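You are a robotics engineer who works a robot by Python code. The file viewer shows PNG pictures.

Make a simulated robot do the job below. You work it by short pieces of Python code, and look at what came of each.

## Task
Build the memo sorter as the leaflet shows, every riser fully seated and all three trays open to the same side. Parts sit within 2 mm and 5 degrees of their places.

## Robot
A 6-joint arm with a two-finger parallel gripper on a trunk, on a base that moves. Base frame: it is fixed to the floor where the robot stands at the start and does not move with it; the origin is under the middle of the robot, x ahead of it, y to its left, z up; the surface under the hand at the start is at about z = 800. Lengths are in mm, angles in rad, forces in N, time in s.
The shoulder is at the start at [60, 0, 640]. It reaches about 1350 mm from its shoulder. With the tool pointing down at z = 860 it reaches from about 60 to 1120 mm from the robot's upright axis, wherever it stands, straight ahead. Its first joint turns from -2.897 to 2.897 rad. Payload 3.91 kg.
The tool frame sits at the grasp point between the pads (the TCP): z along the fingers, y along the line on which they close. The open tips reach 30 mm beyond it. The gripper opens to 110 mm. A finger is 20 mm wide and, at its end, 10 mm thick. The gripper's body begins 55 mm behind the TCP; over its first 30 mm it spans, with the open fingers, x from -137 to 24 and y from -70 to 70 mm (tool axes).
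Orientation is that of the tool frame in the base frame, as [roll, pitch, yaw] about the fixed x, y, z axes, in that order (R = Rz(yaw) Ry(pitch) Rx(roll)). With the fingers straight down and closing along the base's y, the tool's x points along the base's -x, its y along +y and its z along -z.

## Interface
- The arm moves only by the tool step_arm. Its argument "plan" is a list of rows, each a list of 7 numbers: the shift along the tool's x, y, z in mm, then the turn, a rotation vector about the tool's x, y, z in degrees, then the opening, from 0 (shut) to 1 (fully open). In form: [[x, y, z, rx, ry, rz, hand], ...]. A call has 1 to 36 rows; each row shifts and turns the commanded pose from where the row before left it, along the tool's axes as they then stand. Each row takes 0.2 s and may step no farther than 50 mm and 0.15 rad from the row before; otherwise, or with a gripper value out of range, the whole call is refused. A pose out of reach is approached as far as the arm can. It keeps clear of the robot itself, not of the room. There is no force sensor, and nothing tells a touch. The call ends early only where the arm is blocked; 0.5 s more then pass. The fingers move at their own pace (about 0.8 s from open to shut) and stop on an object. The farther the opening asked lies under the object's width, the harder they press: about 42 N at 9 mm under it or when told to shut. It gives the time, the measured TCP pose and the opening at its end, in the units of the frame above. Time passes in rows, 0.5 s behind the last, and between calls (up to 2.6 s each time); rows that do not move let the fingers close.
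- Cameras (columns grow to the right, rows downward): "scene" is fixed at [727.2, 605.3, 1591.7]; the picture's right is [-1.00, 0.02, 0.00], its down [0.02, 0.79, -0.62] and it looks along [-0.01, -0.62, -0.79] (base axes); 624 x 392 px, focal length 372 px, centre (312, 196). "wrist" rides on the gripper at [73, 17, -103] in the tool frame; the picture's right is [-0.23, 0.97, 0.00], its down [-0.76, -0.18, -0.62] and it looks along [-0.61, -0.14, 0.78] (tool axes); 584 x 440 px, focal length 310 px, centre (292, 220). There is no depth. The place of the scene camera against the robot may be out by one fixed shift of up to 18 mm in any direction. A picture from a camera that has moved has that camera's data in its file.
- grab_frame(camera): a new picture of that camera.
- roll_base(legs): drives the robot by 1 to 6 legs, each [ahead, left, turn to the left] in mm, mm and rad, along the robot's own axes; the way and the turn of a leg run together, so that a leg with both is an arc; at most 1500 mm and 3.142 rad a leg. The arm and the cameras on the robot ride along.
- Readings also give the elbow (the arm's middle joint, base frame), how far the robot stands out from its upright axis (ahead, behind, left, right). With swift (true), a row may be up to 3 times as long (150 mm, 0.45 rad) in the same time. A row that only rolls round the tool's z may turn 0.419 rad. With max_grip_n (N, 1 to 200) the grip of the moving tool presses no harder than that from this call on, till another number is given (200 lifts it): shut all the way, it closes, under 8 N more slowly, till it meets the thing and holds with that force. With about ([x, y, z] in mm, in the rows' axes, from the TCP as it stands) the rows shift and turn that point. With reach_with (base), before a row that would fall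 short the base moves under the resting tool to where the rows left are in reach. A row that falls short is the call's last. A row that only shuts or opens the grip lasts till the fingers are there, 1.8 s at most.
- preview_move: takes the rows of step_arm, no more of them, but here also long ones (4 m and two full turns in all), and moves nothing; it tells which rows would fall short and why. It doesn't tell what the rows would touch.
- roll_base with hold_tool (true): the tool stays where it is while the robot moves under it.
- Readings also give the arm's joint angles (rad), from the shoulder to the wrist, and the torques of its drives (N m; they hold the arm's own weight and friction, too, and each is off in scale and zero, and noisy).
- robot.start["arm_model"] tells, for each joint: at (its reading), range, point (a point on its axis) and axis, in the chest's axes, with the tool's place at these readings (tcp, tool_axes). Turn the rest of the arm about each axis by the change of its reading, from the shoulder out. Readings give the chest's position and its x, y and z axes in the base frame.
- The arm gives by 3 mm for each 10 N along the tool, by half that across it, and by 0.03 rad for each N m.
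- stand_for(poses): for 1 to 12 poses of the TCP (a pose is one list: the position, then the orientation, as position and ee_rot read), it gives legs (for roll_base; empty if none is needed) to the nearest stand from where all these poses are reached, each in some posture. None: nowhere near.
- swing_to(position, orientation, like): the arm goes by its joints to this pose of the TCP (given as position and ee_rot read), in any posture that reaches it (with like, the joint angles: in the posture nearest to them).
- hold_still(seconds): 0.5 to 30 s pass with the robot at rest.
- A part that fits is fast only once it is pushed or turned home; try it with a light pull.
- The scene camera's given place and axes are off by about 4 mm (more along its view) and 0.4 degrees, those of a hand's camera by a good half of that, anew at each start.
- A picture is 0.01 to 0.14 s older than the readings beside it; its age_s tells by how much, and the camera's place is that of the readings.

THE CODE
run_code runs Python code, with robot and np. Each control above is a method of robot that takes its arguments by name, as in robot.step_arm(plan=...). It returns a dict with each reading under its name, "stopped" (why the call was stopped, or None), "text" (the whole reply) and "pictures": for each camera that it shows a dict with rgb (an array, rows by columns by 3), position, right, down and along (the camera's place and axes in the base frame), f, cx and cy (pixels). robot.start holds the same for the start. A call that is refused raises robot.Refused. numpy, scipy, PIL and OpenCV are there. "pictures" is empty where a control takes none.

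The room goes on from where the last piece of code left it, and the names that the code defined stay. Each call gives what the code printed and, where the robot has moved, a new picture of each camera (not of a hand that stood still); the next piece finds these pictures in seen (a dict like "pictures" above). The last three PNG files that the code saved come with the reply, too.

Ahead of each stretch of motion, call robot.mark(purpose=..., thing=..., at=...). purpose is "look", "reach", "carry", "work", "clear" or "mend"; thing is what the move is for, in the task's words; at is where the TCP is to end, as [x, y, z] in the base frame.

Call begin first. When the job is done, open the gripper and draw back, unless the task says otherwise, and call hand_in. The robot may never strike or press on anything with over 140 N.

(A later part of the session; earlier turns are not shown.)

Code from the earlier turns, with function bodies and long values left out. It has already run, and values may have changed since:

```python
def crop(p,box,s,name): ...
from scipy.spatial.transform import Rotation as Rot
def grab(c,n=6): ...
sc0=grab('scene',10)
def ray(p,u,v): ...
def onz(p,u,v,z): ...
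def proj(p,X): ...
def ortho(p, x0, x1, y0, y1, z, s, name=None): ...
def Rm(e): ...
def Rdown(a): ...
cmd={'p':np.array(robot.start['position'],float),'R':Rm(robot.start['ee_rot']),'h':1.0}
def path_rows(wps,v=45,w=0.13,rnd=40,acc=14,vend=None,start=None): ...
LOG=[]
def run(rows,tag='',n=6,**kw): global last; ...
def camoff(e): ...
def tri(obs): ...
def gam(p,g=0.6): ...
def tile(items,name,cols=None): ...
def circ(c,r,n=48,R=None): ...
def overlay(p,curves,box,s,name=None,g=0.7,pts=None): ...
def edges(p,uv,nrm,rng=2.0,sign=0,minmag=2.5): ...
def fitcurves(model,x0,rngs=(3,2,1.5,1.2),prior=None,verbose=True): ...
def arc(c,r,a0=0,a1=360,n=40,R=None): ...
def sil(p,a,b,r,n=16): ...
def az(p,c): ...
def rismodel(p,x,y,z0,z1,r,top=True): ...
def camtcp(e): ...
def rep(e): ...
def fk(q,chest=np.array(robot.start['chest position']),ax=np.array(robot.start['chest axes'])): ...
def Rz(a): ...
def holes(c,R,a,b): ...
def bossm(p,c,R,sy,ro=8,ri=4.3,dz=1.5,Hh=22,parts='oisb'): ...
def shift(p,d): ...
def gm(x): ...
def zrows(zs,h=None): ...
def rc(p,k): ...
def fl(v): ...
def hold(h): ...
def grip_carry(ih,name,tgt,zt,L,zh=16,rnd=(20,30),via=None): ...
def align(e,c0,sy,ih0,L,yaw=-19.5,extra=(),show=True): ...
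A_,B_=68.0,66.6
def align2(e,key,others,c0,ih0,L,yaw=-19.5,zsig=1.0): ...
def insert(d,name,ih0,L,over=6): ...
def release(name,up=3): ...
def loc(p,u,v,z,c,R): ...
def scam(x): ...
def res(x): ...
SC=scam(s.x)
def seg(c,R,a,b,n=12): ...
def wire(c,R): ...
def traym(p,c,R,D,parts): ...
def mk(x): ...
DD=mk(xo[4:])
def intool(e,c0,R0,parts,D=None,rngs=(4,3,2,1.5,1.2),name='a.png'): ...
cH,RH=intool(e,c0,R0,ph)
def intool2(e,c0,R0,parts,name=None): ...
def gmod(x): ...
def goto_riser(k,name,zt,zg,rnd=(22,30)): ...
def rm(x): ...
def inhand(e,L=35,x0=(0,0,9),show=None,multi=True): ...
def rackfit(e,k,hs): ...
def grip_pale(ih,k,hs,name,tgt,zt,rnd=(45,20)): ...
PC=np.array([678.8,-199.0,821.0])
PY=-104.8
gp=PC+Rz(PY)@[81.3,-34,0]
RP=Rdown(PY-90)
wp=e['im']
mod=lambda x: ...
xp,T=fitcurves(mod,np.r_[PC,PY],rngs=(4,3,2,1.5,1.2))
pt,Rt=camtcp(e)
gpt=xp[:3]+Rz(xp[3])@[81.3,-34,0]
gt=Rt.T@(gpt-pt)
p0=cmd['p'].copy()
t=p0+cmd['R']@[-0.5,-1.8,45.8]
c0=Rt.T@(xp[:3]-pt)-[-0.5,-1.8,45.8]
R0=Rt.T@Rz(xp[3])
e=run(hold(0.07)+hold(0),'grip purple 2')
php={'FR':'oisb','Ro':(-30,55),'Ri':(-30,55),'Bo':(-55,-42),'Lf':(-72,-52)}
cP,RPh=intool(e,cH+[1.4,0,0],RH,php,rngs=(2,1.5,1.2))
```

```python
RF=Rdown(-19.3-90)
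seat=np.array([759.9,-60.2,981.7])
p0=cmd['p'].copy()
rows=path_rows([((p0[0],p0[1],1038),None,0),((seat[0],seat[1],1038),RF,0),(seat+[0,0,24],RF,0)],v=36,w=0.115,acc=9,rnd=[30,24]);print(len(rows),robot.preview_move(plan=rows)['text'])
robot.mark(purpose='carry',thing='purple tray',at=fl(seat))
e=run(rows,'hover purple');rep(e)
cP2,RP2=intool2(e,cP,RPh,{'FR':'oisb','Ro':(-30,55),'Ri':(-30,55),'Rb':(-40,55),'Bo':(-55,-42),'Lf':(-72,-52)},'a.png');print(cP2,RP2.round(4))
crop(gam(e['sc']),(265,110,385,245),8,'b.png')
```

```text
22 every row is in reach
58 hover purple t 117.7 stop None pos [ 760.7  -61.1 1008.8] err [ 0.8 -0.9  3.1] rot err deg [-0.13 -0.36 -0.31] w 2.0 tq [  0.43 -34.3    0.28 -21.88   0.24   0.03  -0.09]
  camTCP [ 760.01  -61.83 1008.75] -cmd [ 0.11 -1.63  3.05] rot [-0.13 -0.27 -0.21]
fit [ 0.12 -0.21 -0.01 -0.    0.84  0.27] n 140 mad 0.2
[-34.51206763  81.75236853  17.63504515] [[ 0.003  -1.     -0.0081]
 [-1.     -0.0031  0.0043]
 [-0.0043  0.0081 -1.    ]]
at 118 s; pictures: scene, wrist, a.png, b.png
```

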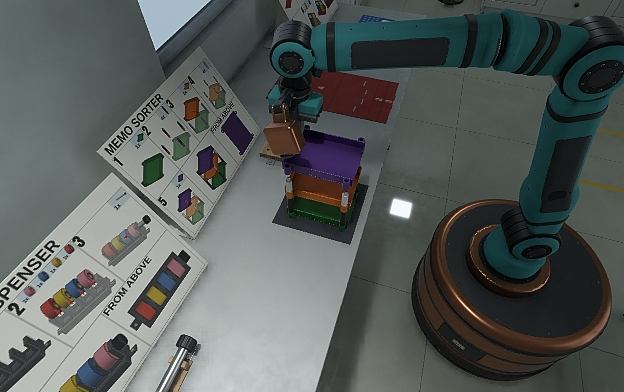

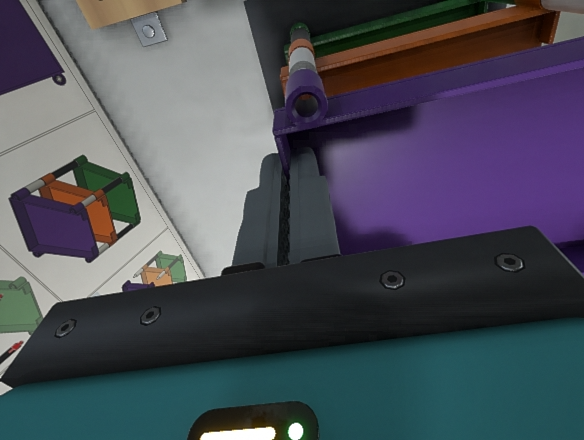

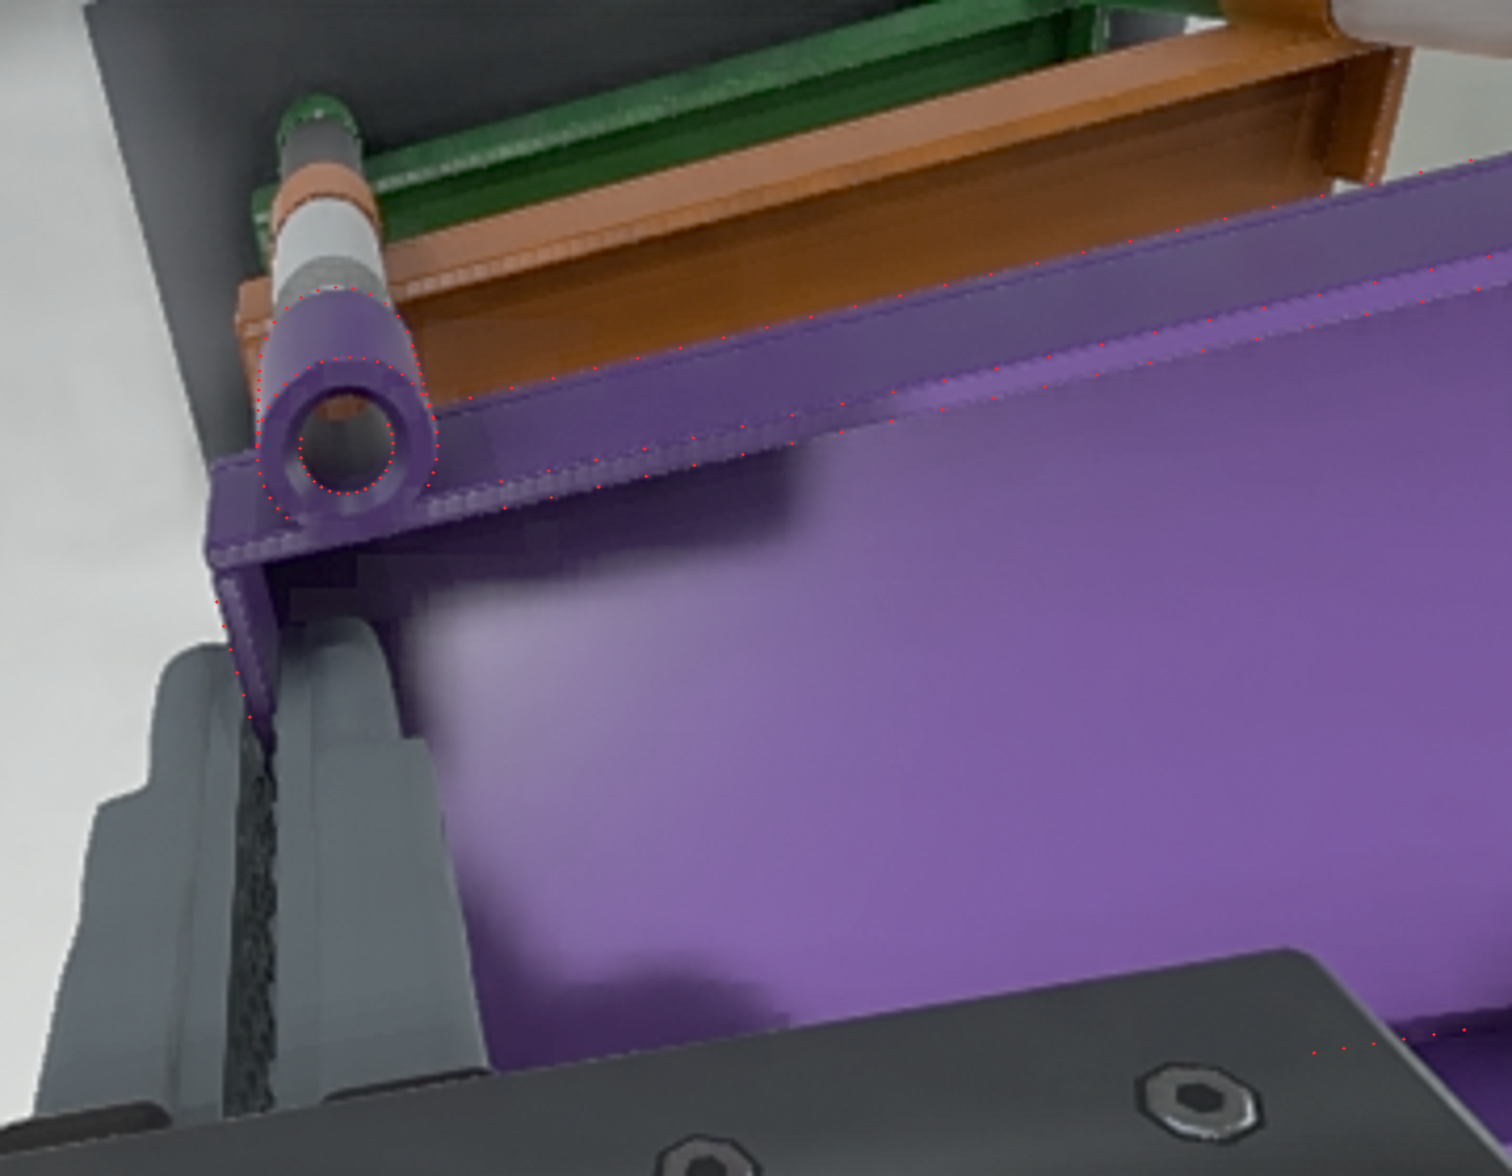

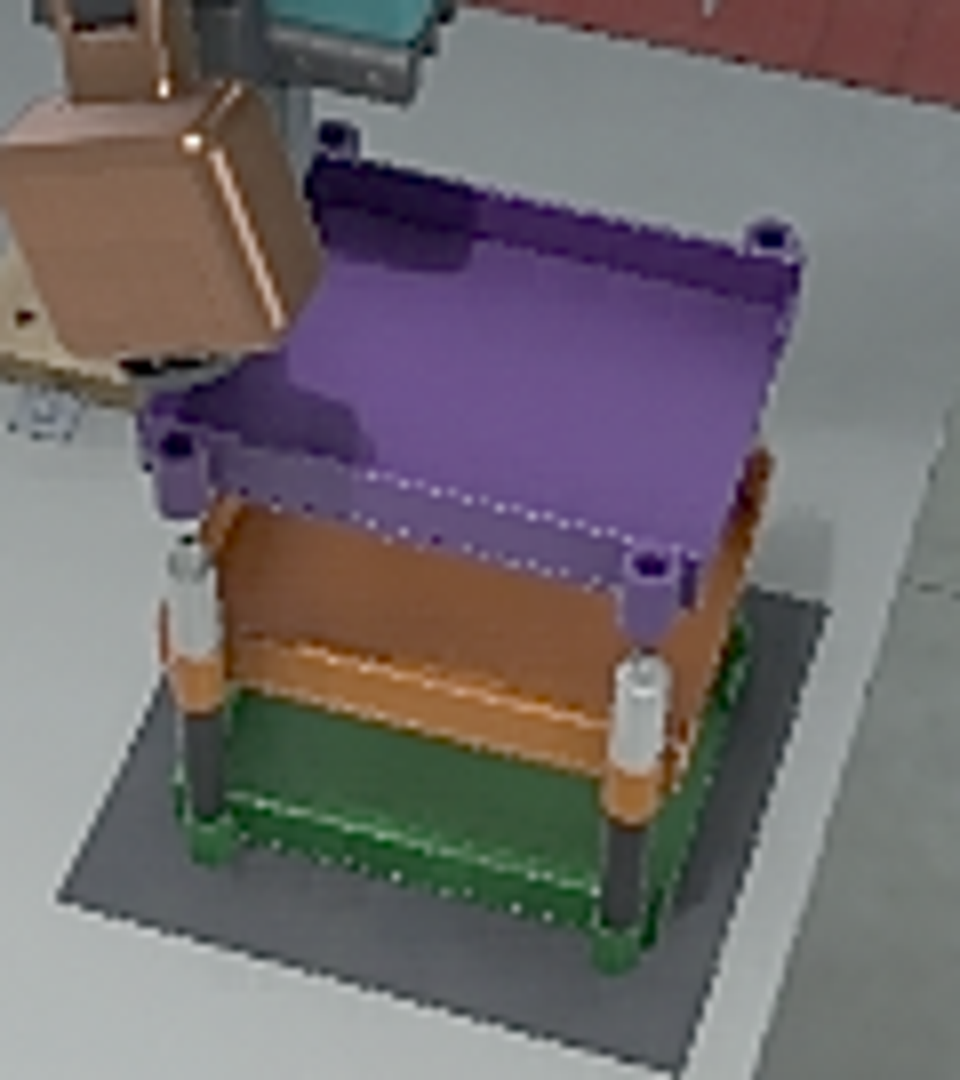

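```python
p=e['im']
def omod(x):
    R=Rz(x[3]);c=x[:3];m=traym(p,c,R,DD,{'Rb':(-45,52),'Ri':(-72,55),'Ff':(-41,-37)})
    h=holes(c,R,A_,DD['B']);f=h['FR'];A=az(p,f);g=h['NR'];An=az(p,g)
    m+=[(p,*arc(f-[0,0,24],8,A-70,A+70,14),0),(p,*arc(f,7,A-70,A+70,14),0),(p,*arc(g,7,An,An+80,10),0),(p,*arc(g-[0,0,24],8,An-10,An+40,6),0)]
    t=f+[x[4],x[5],35]
    m+=[(p,*arc(t,7,A-70,A+70,14),0)]+sil(p,f+(t-f)*0.05,f+(t-f)*0.95,7,10)
    return m
best=[]
for dy in (-2.5,-1.5,-0.5):
    xo2,T=fitcurves(omod,np.r_[694.6,dy,907,-19.25,0,0],rngs=(3,2,1.5,1.2),prior=lambda x:[(x[2]-907)*0.5,x[4]*0.5,x[5]*0.5])
    best.append((sum((np.abs(((proj(p,m[1])-q)*n).sum(1))[ok]<0.4).sum() for m,(q,n,ok) in zip(omod(xo2),T)),xo2))
print(best);xo2=max(best,key=lambda b:b[0])[1]
overlay(p,[m[1] for m in omod(xo2)],(264,0,584,130),4.8,'a.png')
pt,Rt=camtcp(e)
Hp=holes(pt+Rt@cP2-Rt@RP2@[0,0,24],Rt@RP2,A_,DD['B']);Hg=holes(xo2[:3]+[0,0,35],Rz(xo2[3]),A_,DD['B'])
for k in Hp: print(k,(Hg[k]-Hp[k]).round(2))
```

```text
fit [694.45  -1.53 907.2  -19.16   0.05   0.02] n 124 mad 0.18
fit [694.45  -1.54 907.21 -19.15   0.05  -0.  ] n 124 mad 0.17
fit [694.46  -1.54 907.2  -19.16   0.05   0.01] n 124 mad 0.17
[(np.int64(89), array([694.45324253,  -1.53237978, 907.19891812, -19.15561178,   0.05146071,   0.02049188])), (np.int64(90), array([694.45400369,  -1.53744213, 907.21392732, -19.15490796,   0.04723478,  -0.00236762])), (np.int64(91), array([694.45610835,  -1.53546118, 907.20003558, -19.15571108,   0.04812662,   0.0111621 ]))]
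FR [  0.55   1.16 -25.69]
FL [ -0.62   1.58 -24.53]
NR [  0.12  -0.03 -24.4 ]
NL [ -1.05   0.39 -23.24]
at 118 s; pictures: a.png
```

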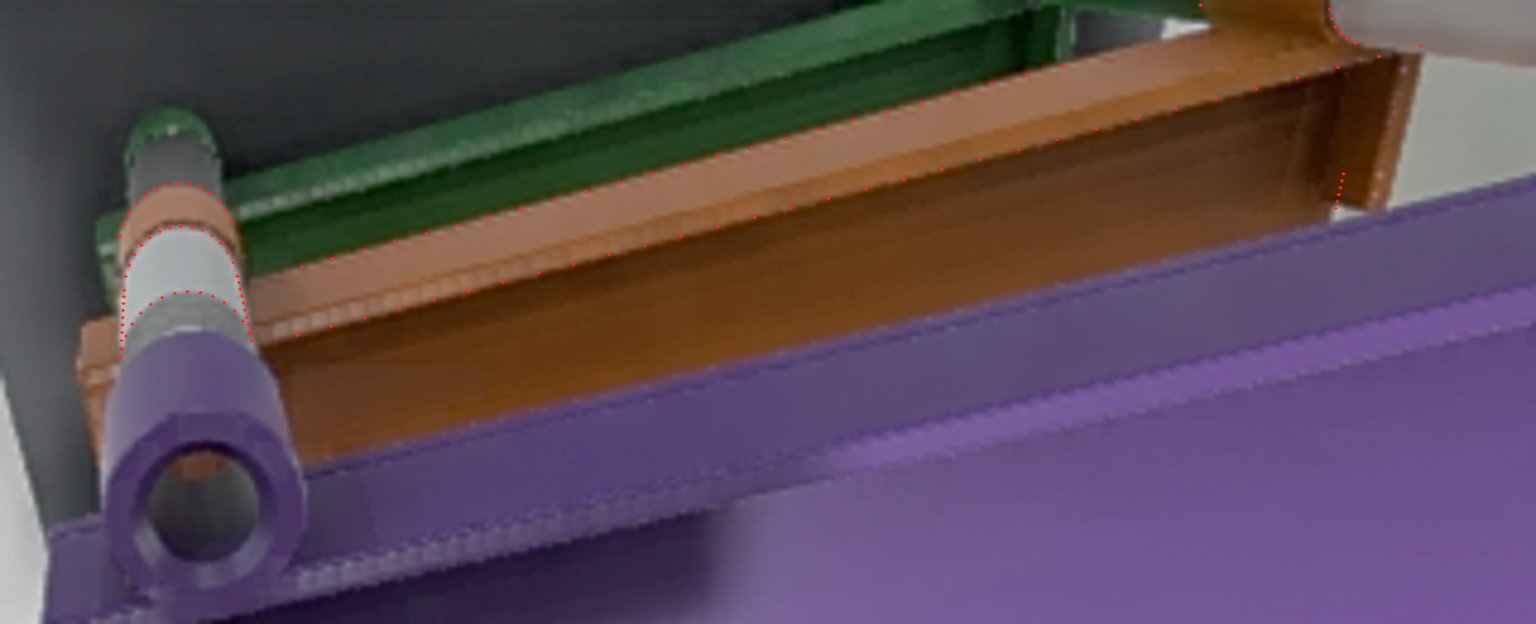

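```python
p0=cmd['p'].copy();R1=Rz(0.45)@cmd['R']
robot.mark(purpose='carry',thing='purple tray',at=fl(p0+[0.3,1.3,-25]))
e=run(path_rows([(p0+[0.3,1.3,-7],R1,0),(p0+[0.3,1.3,-19.5],R1,0)],v=4,w=0.02,acc=3,rnd=2),'half purple');rep(e)
phP={'FR':'oisb','Ro':(-30,55),'Ri':(-30,55),'Rb':(-40,55),'Bo':(-55,-42),'Lf':(-72,-52)}
c3,R3=intool2(e,cP2,RP2,phP);print(c3,R3.round(4))
crop(gam(e['im']),(264,0,584,140),4.8,'a.png')
crop(gam(e['sc']),(265,110,385,245),8,'b.png')
```

```text
59 half purple t 119.3 stop None pos [761.5 -58.6 987.2] err [1.3 0.3 1. ] rot err deg [-0.19  0.16 -0.24] w 2.0 tq [ -0.05 -34.97   0.57 -21.78   0.31   0.06  -0.11]
  camTCP [761.48 -58.78 987.76] -cmd [1.28 0.12 1.56] rot [-0.21  0.15 -0.11]
fit [ 0.06  0.   -0.03  0.15  0.12  0.07] n 143 mad 0.18
[-34.56812737  81.72643336  17.88292297] [[ 0.0043 -0.9999 -0.0102]
 [-1.     -0.0043  0.0068]
 [-0.0068  0.0102 -0.9999]]
at 119 s; pictures: scene, wrist, a.png, b.png
```

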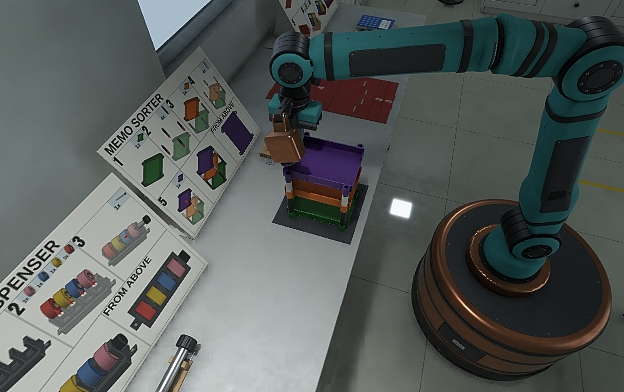

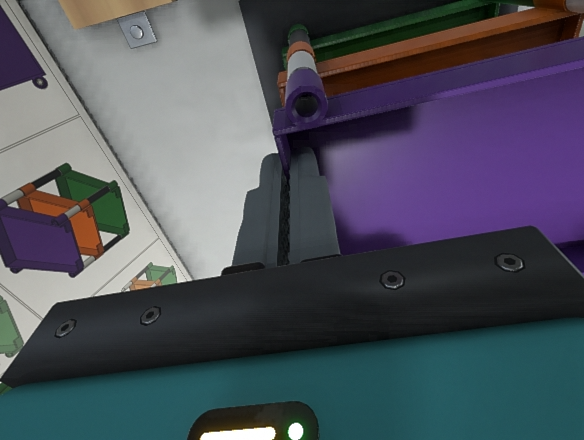

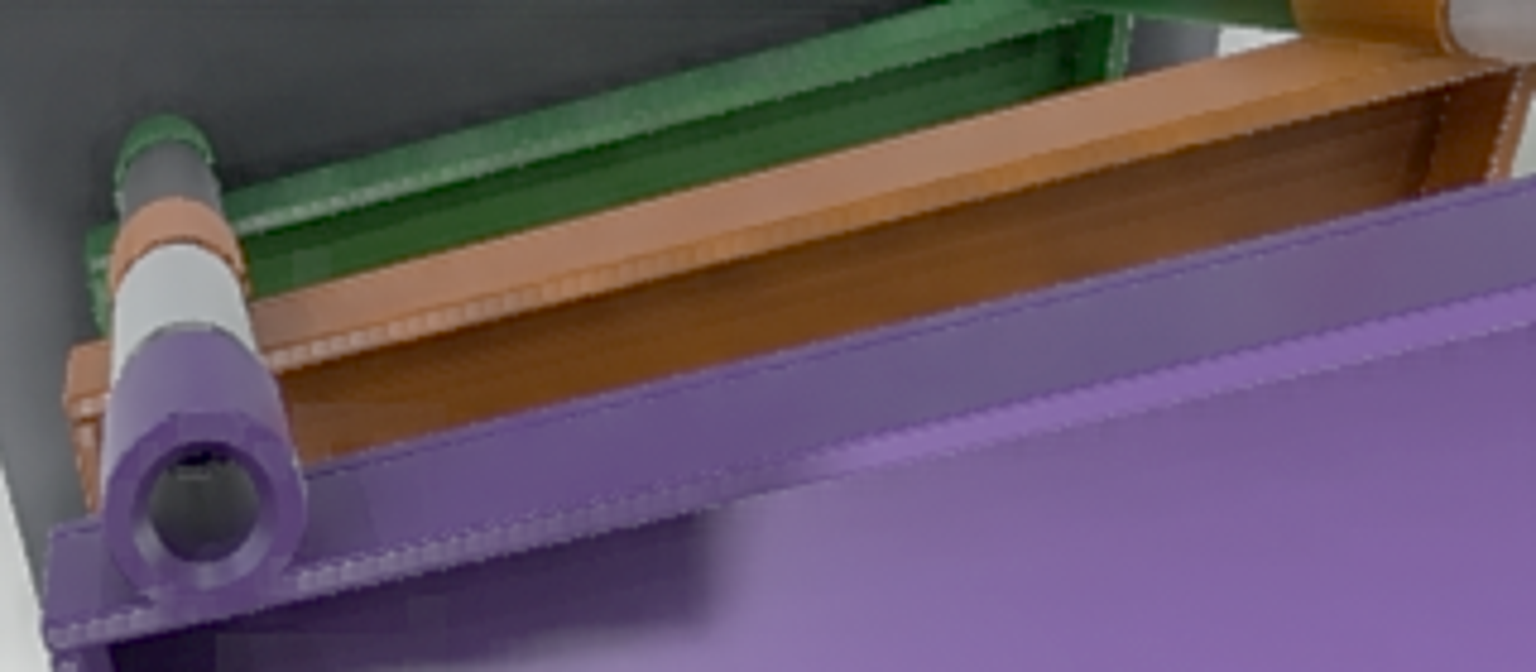

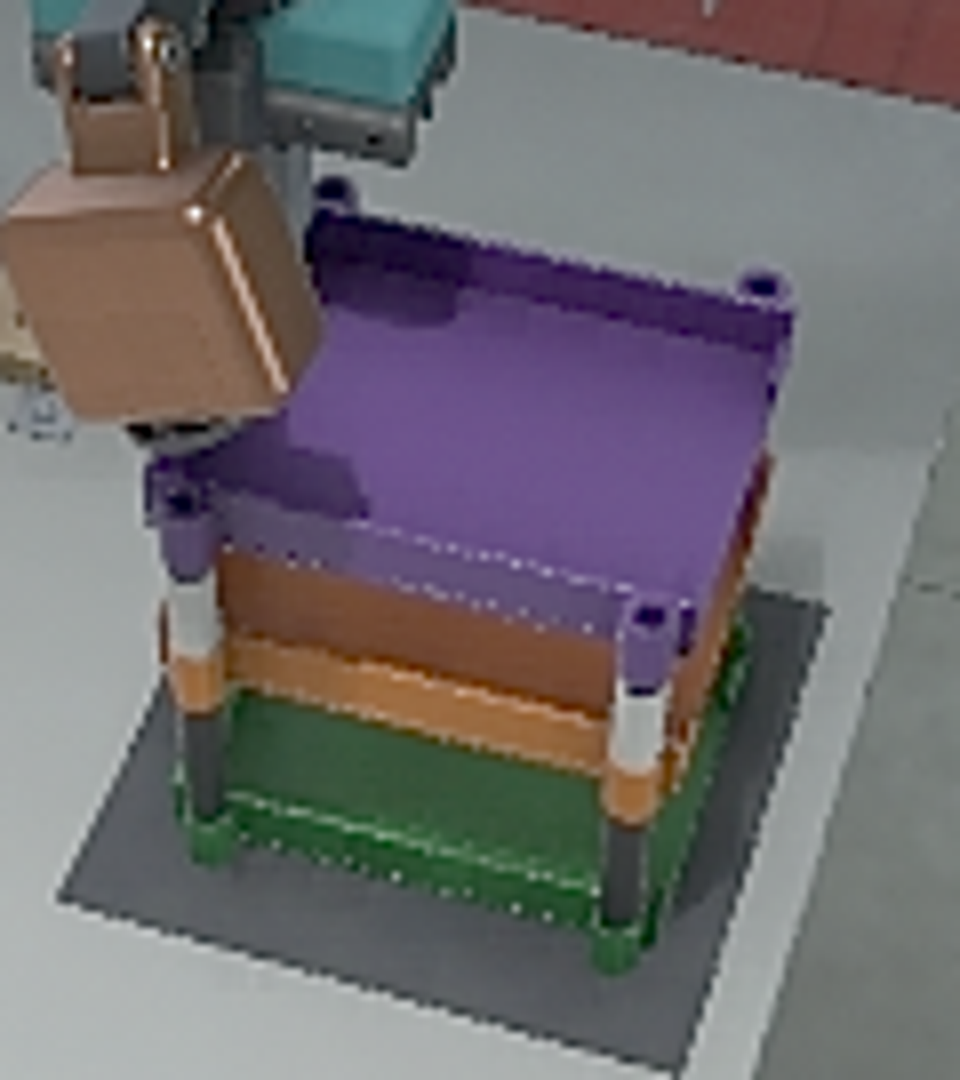

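```python
p0=cmd['p'].copy()
robot.mark(purpose='work',thing='purple tray',at=fl(p0+[-0.6,-0.3,-5]))
e=run(path_rows([(p0+[-0.6,-0.3,-9.8],None,0)],v=3,acc=2),'press purple');rep(e)
c4,R4=intool2(e,cP2,RP2,phP);print(c4,R4.round(4))
crop(gam(e['im']),(264,0,584,140),4.8,'a.png')
crop(gam(e['sc']),(265,110,385,245),8,'b.png')
```

```text
60 press purple t 120.4 stop None pos [759.4 -60.8 981. ] err [-0.2 -1.6  4.6] rot err deg [ 0.3  -0.01 -0.24] w 2.0 tq [  0.58 -29.97   0.35 -16.82   0.22   0.34  -0.13]
  camTCP [760.26 -61.15 983.03] -cmd [ 0.66 -1.95  6.63] rot [ 0.3  -0.01 -0.2 ]
fit [-0.14  0.01  0.33  0.04 -0.01  0.01] n 142 mad 0.21
[-34.66533158  81.76240564  18.01562252] [[ 0.0032 -1.     -0.008 ]
 [-1.     -0.0032  0.0049]
 [-0.0049  0.008  -1.    ]]
at 120 s; pictures: scene, wrist, a.png, b.png
```

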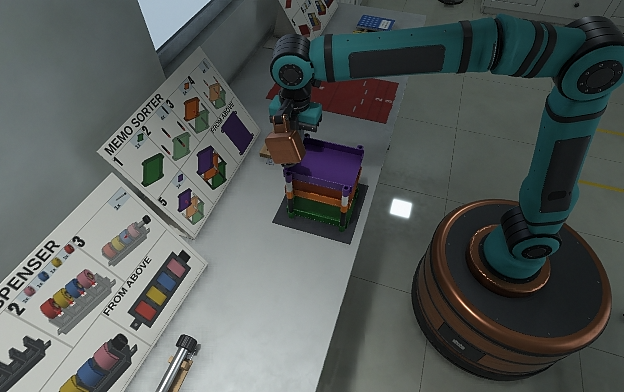

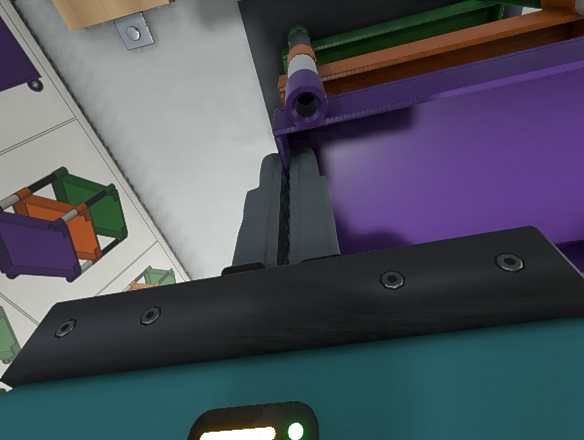

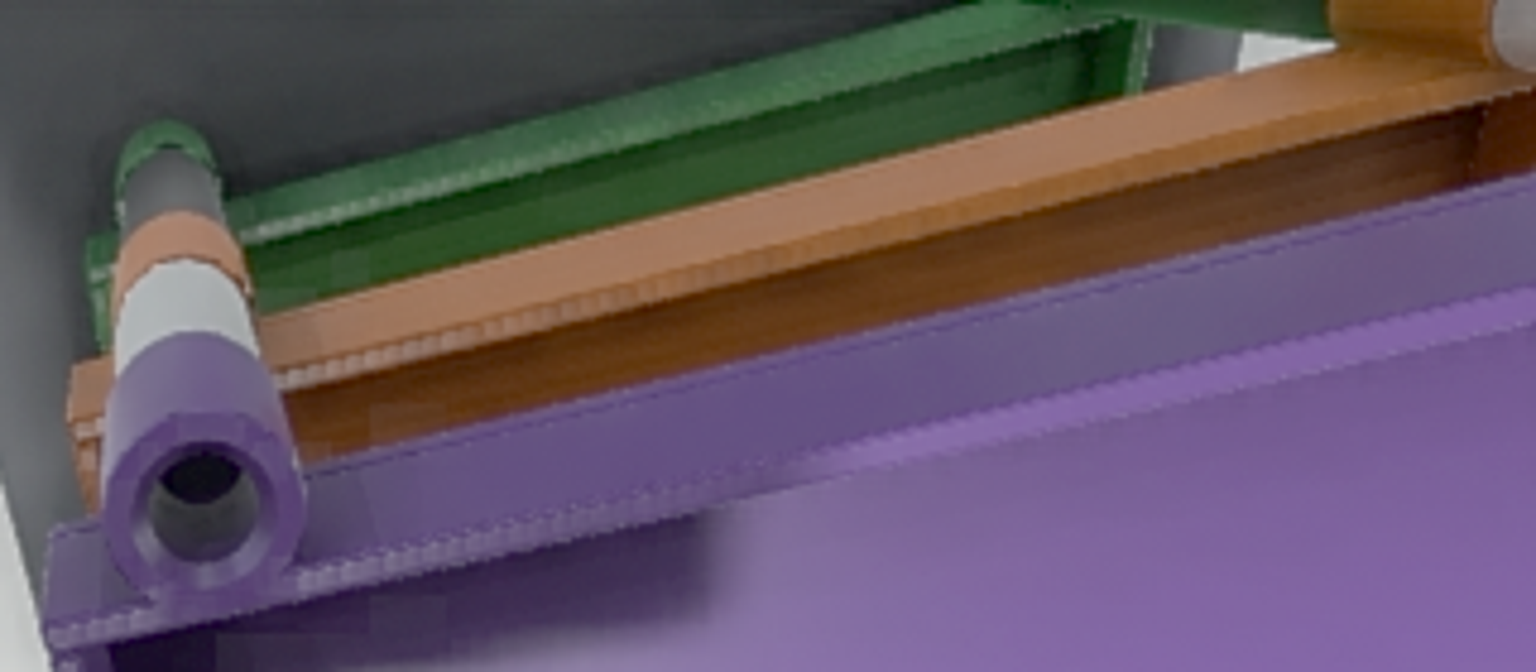

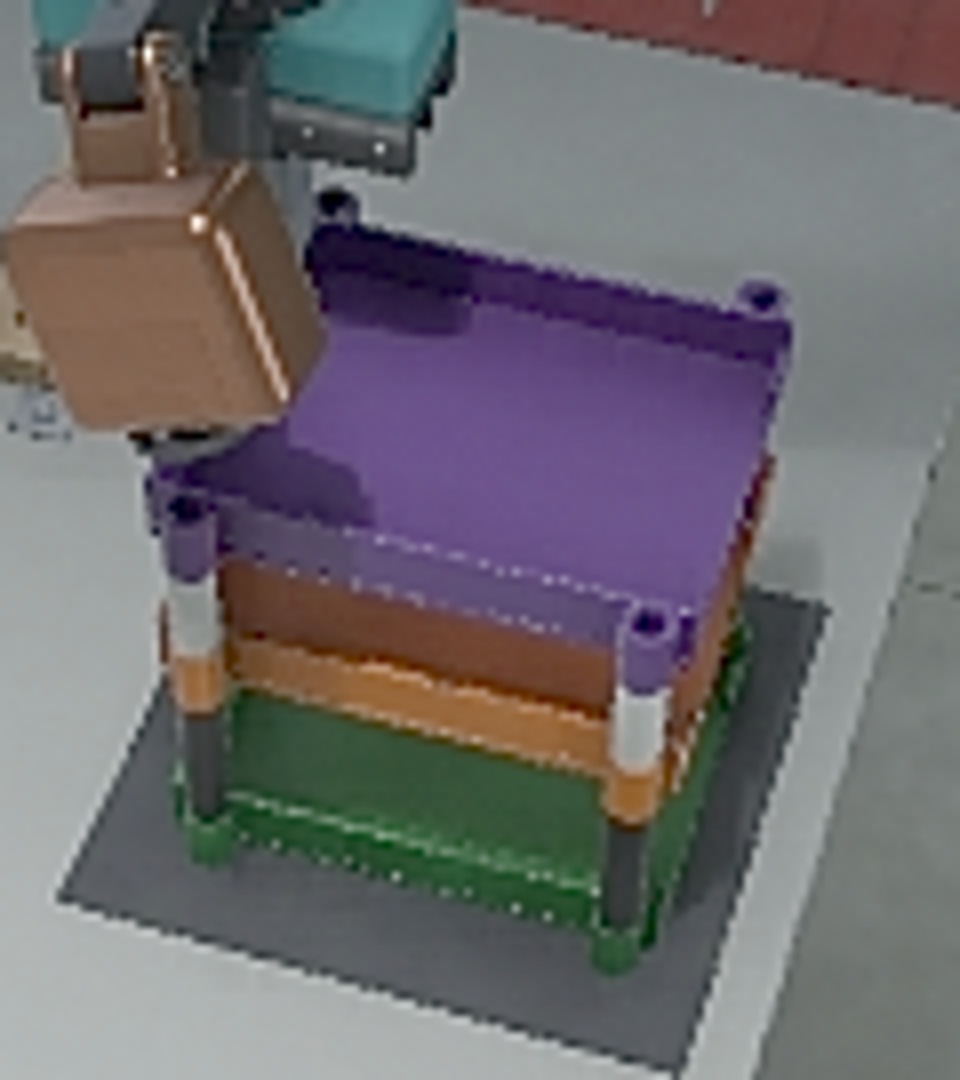

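```python
p=e['im'];pt,Rt=camtcp(e)
def two(x):
    m=[]
    for c,yw,rb,ri in ((x[:3],x[3],(-25,52),(-72,55)),(np.r_[x[4:6],x[2]+84],x[6],(-45,52),(-65,55))):
        R=Rz(yw);m+=traym(p,c,R,DD,{'Rb':rb,'Ri':ri})
        h=holes(c,R,A_,DD['B']);f=h['FR'];A=az(p,f)
        m+=[(p,*arc(f-[0,0,24],8,A-70,A+70,14),0),(p,*arc(f,7,A-70,A+70,14),0)]
    g=h['NR'];An=az(p,g);m+=[(p,*arc(g,7,An-10,An+60,10),0),(p,*arc(g-[0,0,24],8,An-10,An+40,6),0)]
    return m
x2,T=fitcurves(two,[694.5,-1.3,823,-19.2,694.5,-1.5,-19.2],rngs=(3,2,1.5,1.2))
overlay(p,[m[1] for m in two(x2)],(264,0,584,130),4.8,'a.png')
print('purple',pt+Rt@c4,np.degrees(Rot.from_matrix(Rt@R4).as_euler('xyz')),'FR',holes(pt+Rt@c4,Rt@R4,A_,DD['B'])['FR'],'green FR',holes(x2[:3],Rz(x2[3]),A_,DD['B'])['FR'])
```

```text
fit [694.74  -0.66 823.76 -19.29 694.33  -1.42 -19.27] n 165 mad 0.17
purple [694.29121164  -1.60498058 965.3154983 ] [ -0.17078816  -0.19567091 -19.23219219] FR [736.57711602 -86.83016407 965.74606775] green FR [736.94783434 -85.93137913 823.75678233]
at 120 s; pictures: a.png
```

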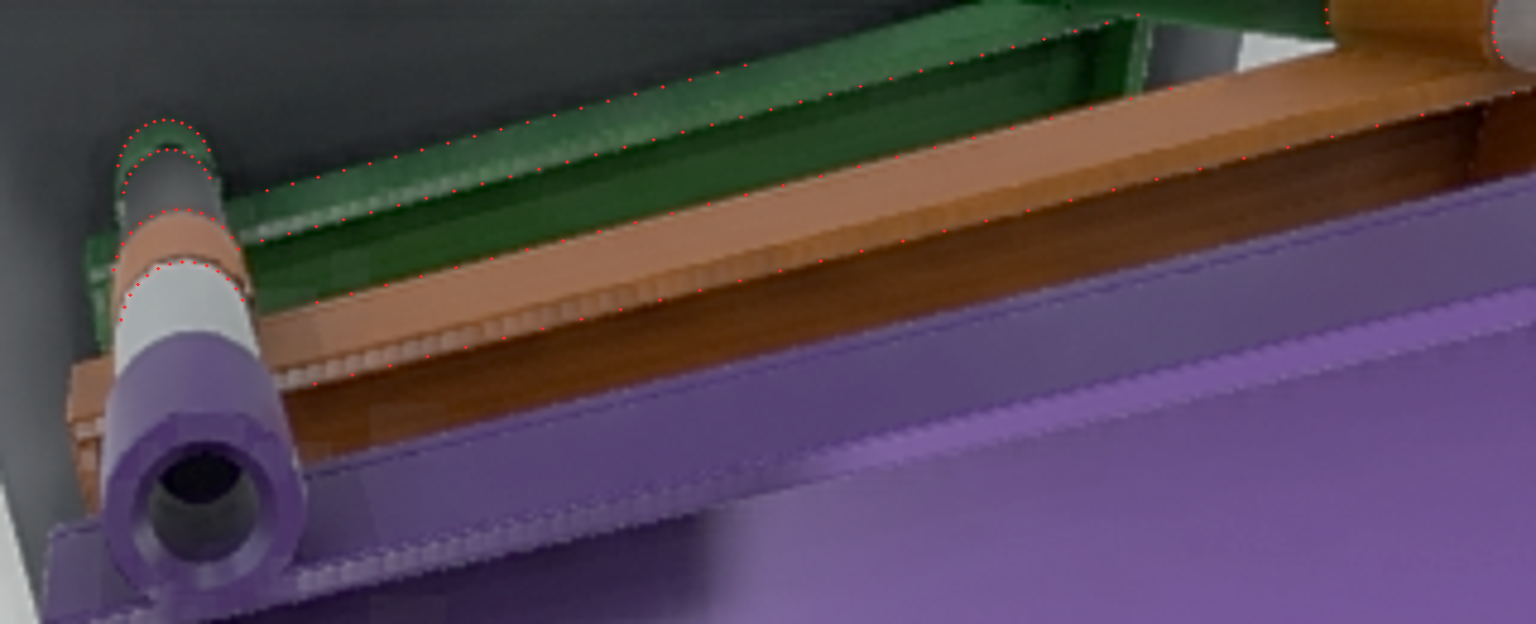

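```python
robot.mark(purpose='clear',thing='purple tray',at=[630,-160,1085])
run([[0,0,-4,0,0,0,0],[0]*7,[0,0,0,0,0,0,0.2],[0,0,0,0,0,0,0.2]],'release purple',n=0)
p0=cmd['p'].copy()
e=run(path_rows([((p0[0],p0[1],1060),None,0.25),((630,-160,1085),None,1.0)],v=40,acc=12,rnd=[30]),'clear',n=10);rep(e)
s2=grab('scene',10)
crop(gam(e['im']),(60,20,460,280),3.8,'a.png')
crop(gam(s2),(265,125,385,245),9,'b.png')
```

```text
61 release purple t 121.4 stop None pos [759.  -60.3 981.1] err [-0.6 -1.1  0.7] rot err deg [ 0.3  -0.01 -0.24] w 22.1 tq [  0.28 -33.71   0.48 -21.52   0.21   0.16  -0.08]
62 clear t 123.7 stop None pos [ 632.3 -160.3 1084.6] err [ 2.3 -0.3 -0.4] rot err deg [ 0.31 -0.14 -0.13] w 109.6 tq [  0.22 -23.76   0.58 -21.83   0.2    0.13   0.01]
  camTCP [ 632.69 -161.14 1087.3 ] -cmd [ 2.69 -1.14  2.3 ] rot [ 0.3 -0.1  0.1]
at 124 s; pictures: scene, wrist, a.png, b.png
```

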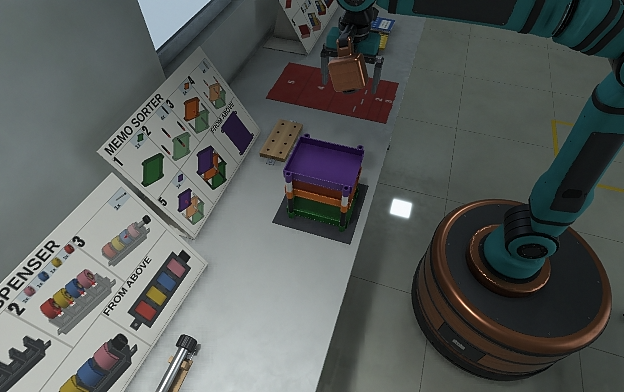

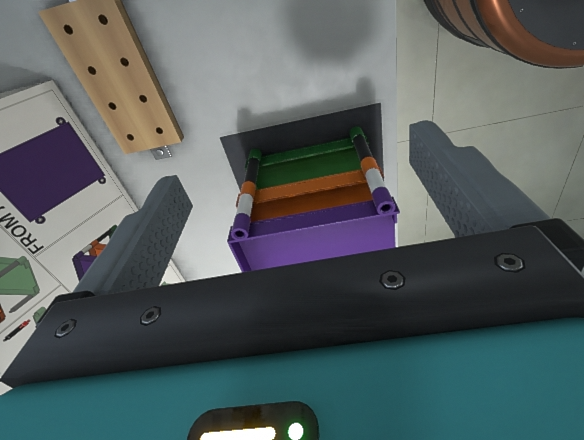

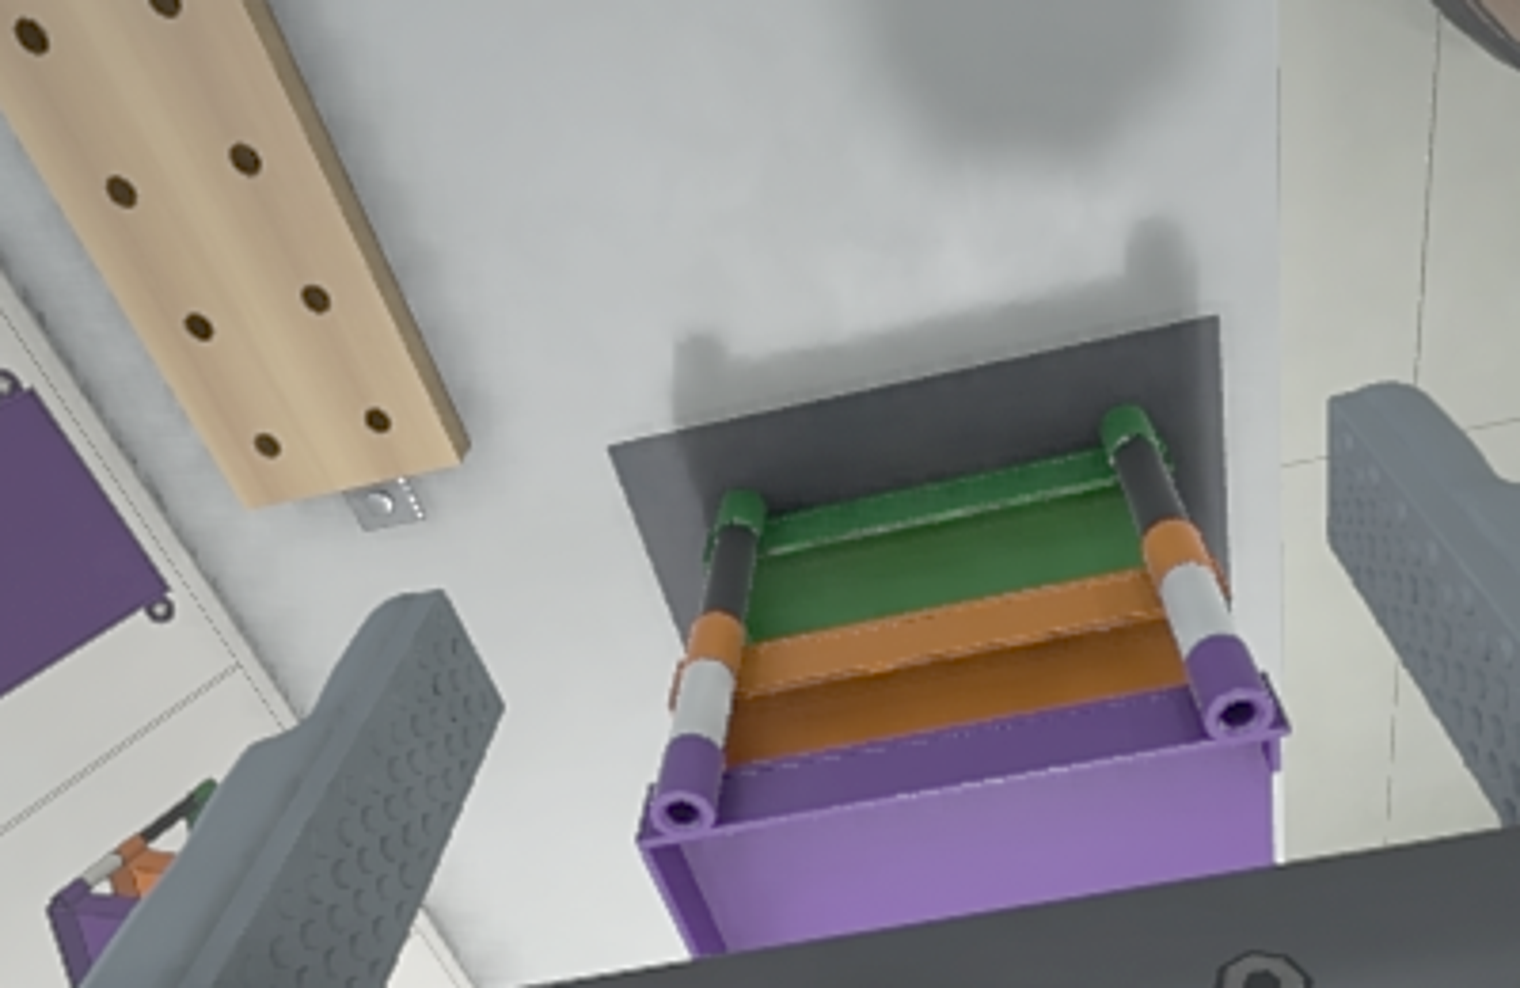

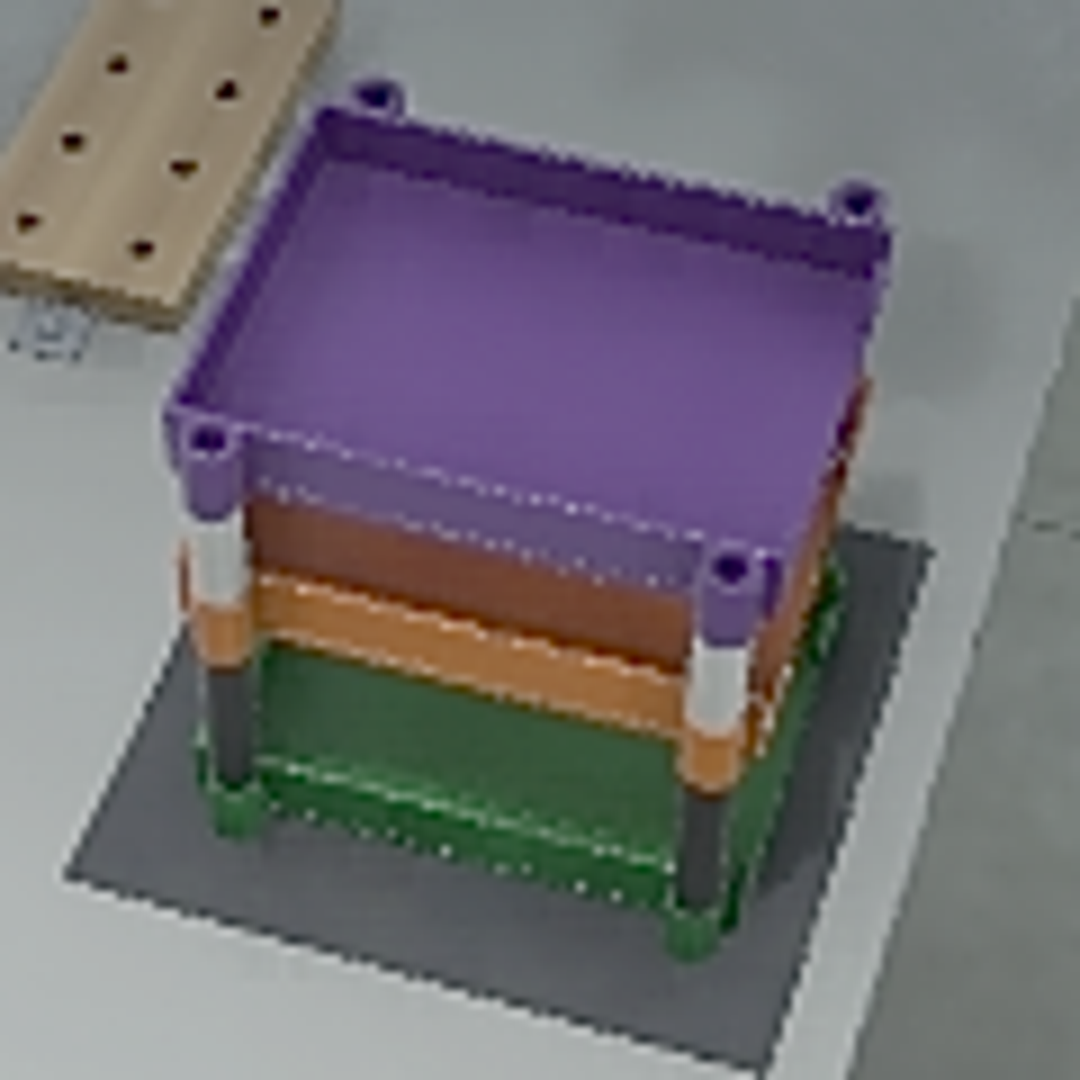

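```python
p=e['im']
def three(x):
    m=[]
    for i,dz in enumerate((0,84,143)):
        c=x[4*i:4*i+3];R=Rz(x[4*i+3]);m+=traym(p,c,R,DD,{'Rb':(-52,50),'Ri':(-52,50)} if i<2 else {'Rb':(-52,50),'Ro':(-52,50),'Bo':(-55,-15)})
        for k in('FR','NR'):
            f=holes(c,R,A_,DD['B'])[k];A=az(p,f)
            m+=[(p,*arc(f-[0,0,24],8,A-70,A+70,12),0)]+sil(p,f-[0,0,22],f-[0,0,2],8,6)
            m+=[(p,*arc(f,7,A-65,A+65,12),0)] if i<2 else [(p,*arc(f-[0,0,1.1],4.15,0,360,16),0)]
    return m
x0=np.array([694.6,-1.2,823,-19.2,694.5,-1.4,907,-19.2,694.5,-1.4,966,-19.2])
xs,T=fitcurves(lambda y:three(x0+np.tile(y,3)),np.zeros(4),rngs=(3,2,1.5,1.2))
x3,T=fitcurves(three,x0+np.tile(xs,3),rngs=(1.5,1.2,1.2));print(x3.reshape(3,4).round(2))
overlay(p,[m[1] for m in three(x3)],(215,110,415,260),7,'a.png')
pp_={'FR':(265+376/9,125+95/9),'NR':(265+858/9,125+202/9),'FL':(265+208/9,125+438/9),'NL':(265+731/9,125+567/9)}
Ht=holes([694.6,-0.5,965.5],Rz(-19.3),A_,B_)
for k in pp_: print(k,'px off',(np.array(pp_[k])-proj(SC,Ht[k]-[0,0,1])).round(2))
df=np.clip(np.abs(s2['rgb'].astype(float)-sc0['rgb'])*3,0,255).astype(np.uint8);crop(df,(0,0,624,392),2,'b.png')
crop(gam(LOG[58]['im']),(0,140,160,280),8,'c.png')
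```

```text
fit [0.69 1.71 1.02 0.12] n 371 mad 0.21
fit [694.89  -0.05 826.24 -19.04 694.86  -0.37 909.06 -19.03 695.1    0.08 967.1  -19.09] n 369 mad 0.18
[[694.89  -0.05 826.24 -19.04]
 [694.86  -0.37 909.06 -19.03]
 [695.1    0.08 967.1  -19.09]]
FR px off [ 0.15 -0.99]
NR px off [ 0.3  -1.09]
FL px off [ 0.19 -1.36]
NL px off [ 0.45 -1.38]
at 124 s; pictures: a.png, b.png, c.png
```

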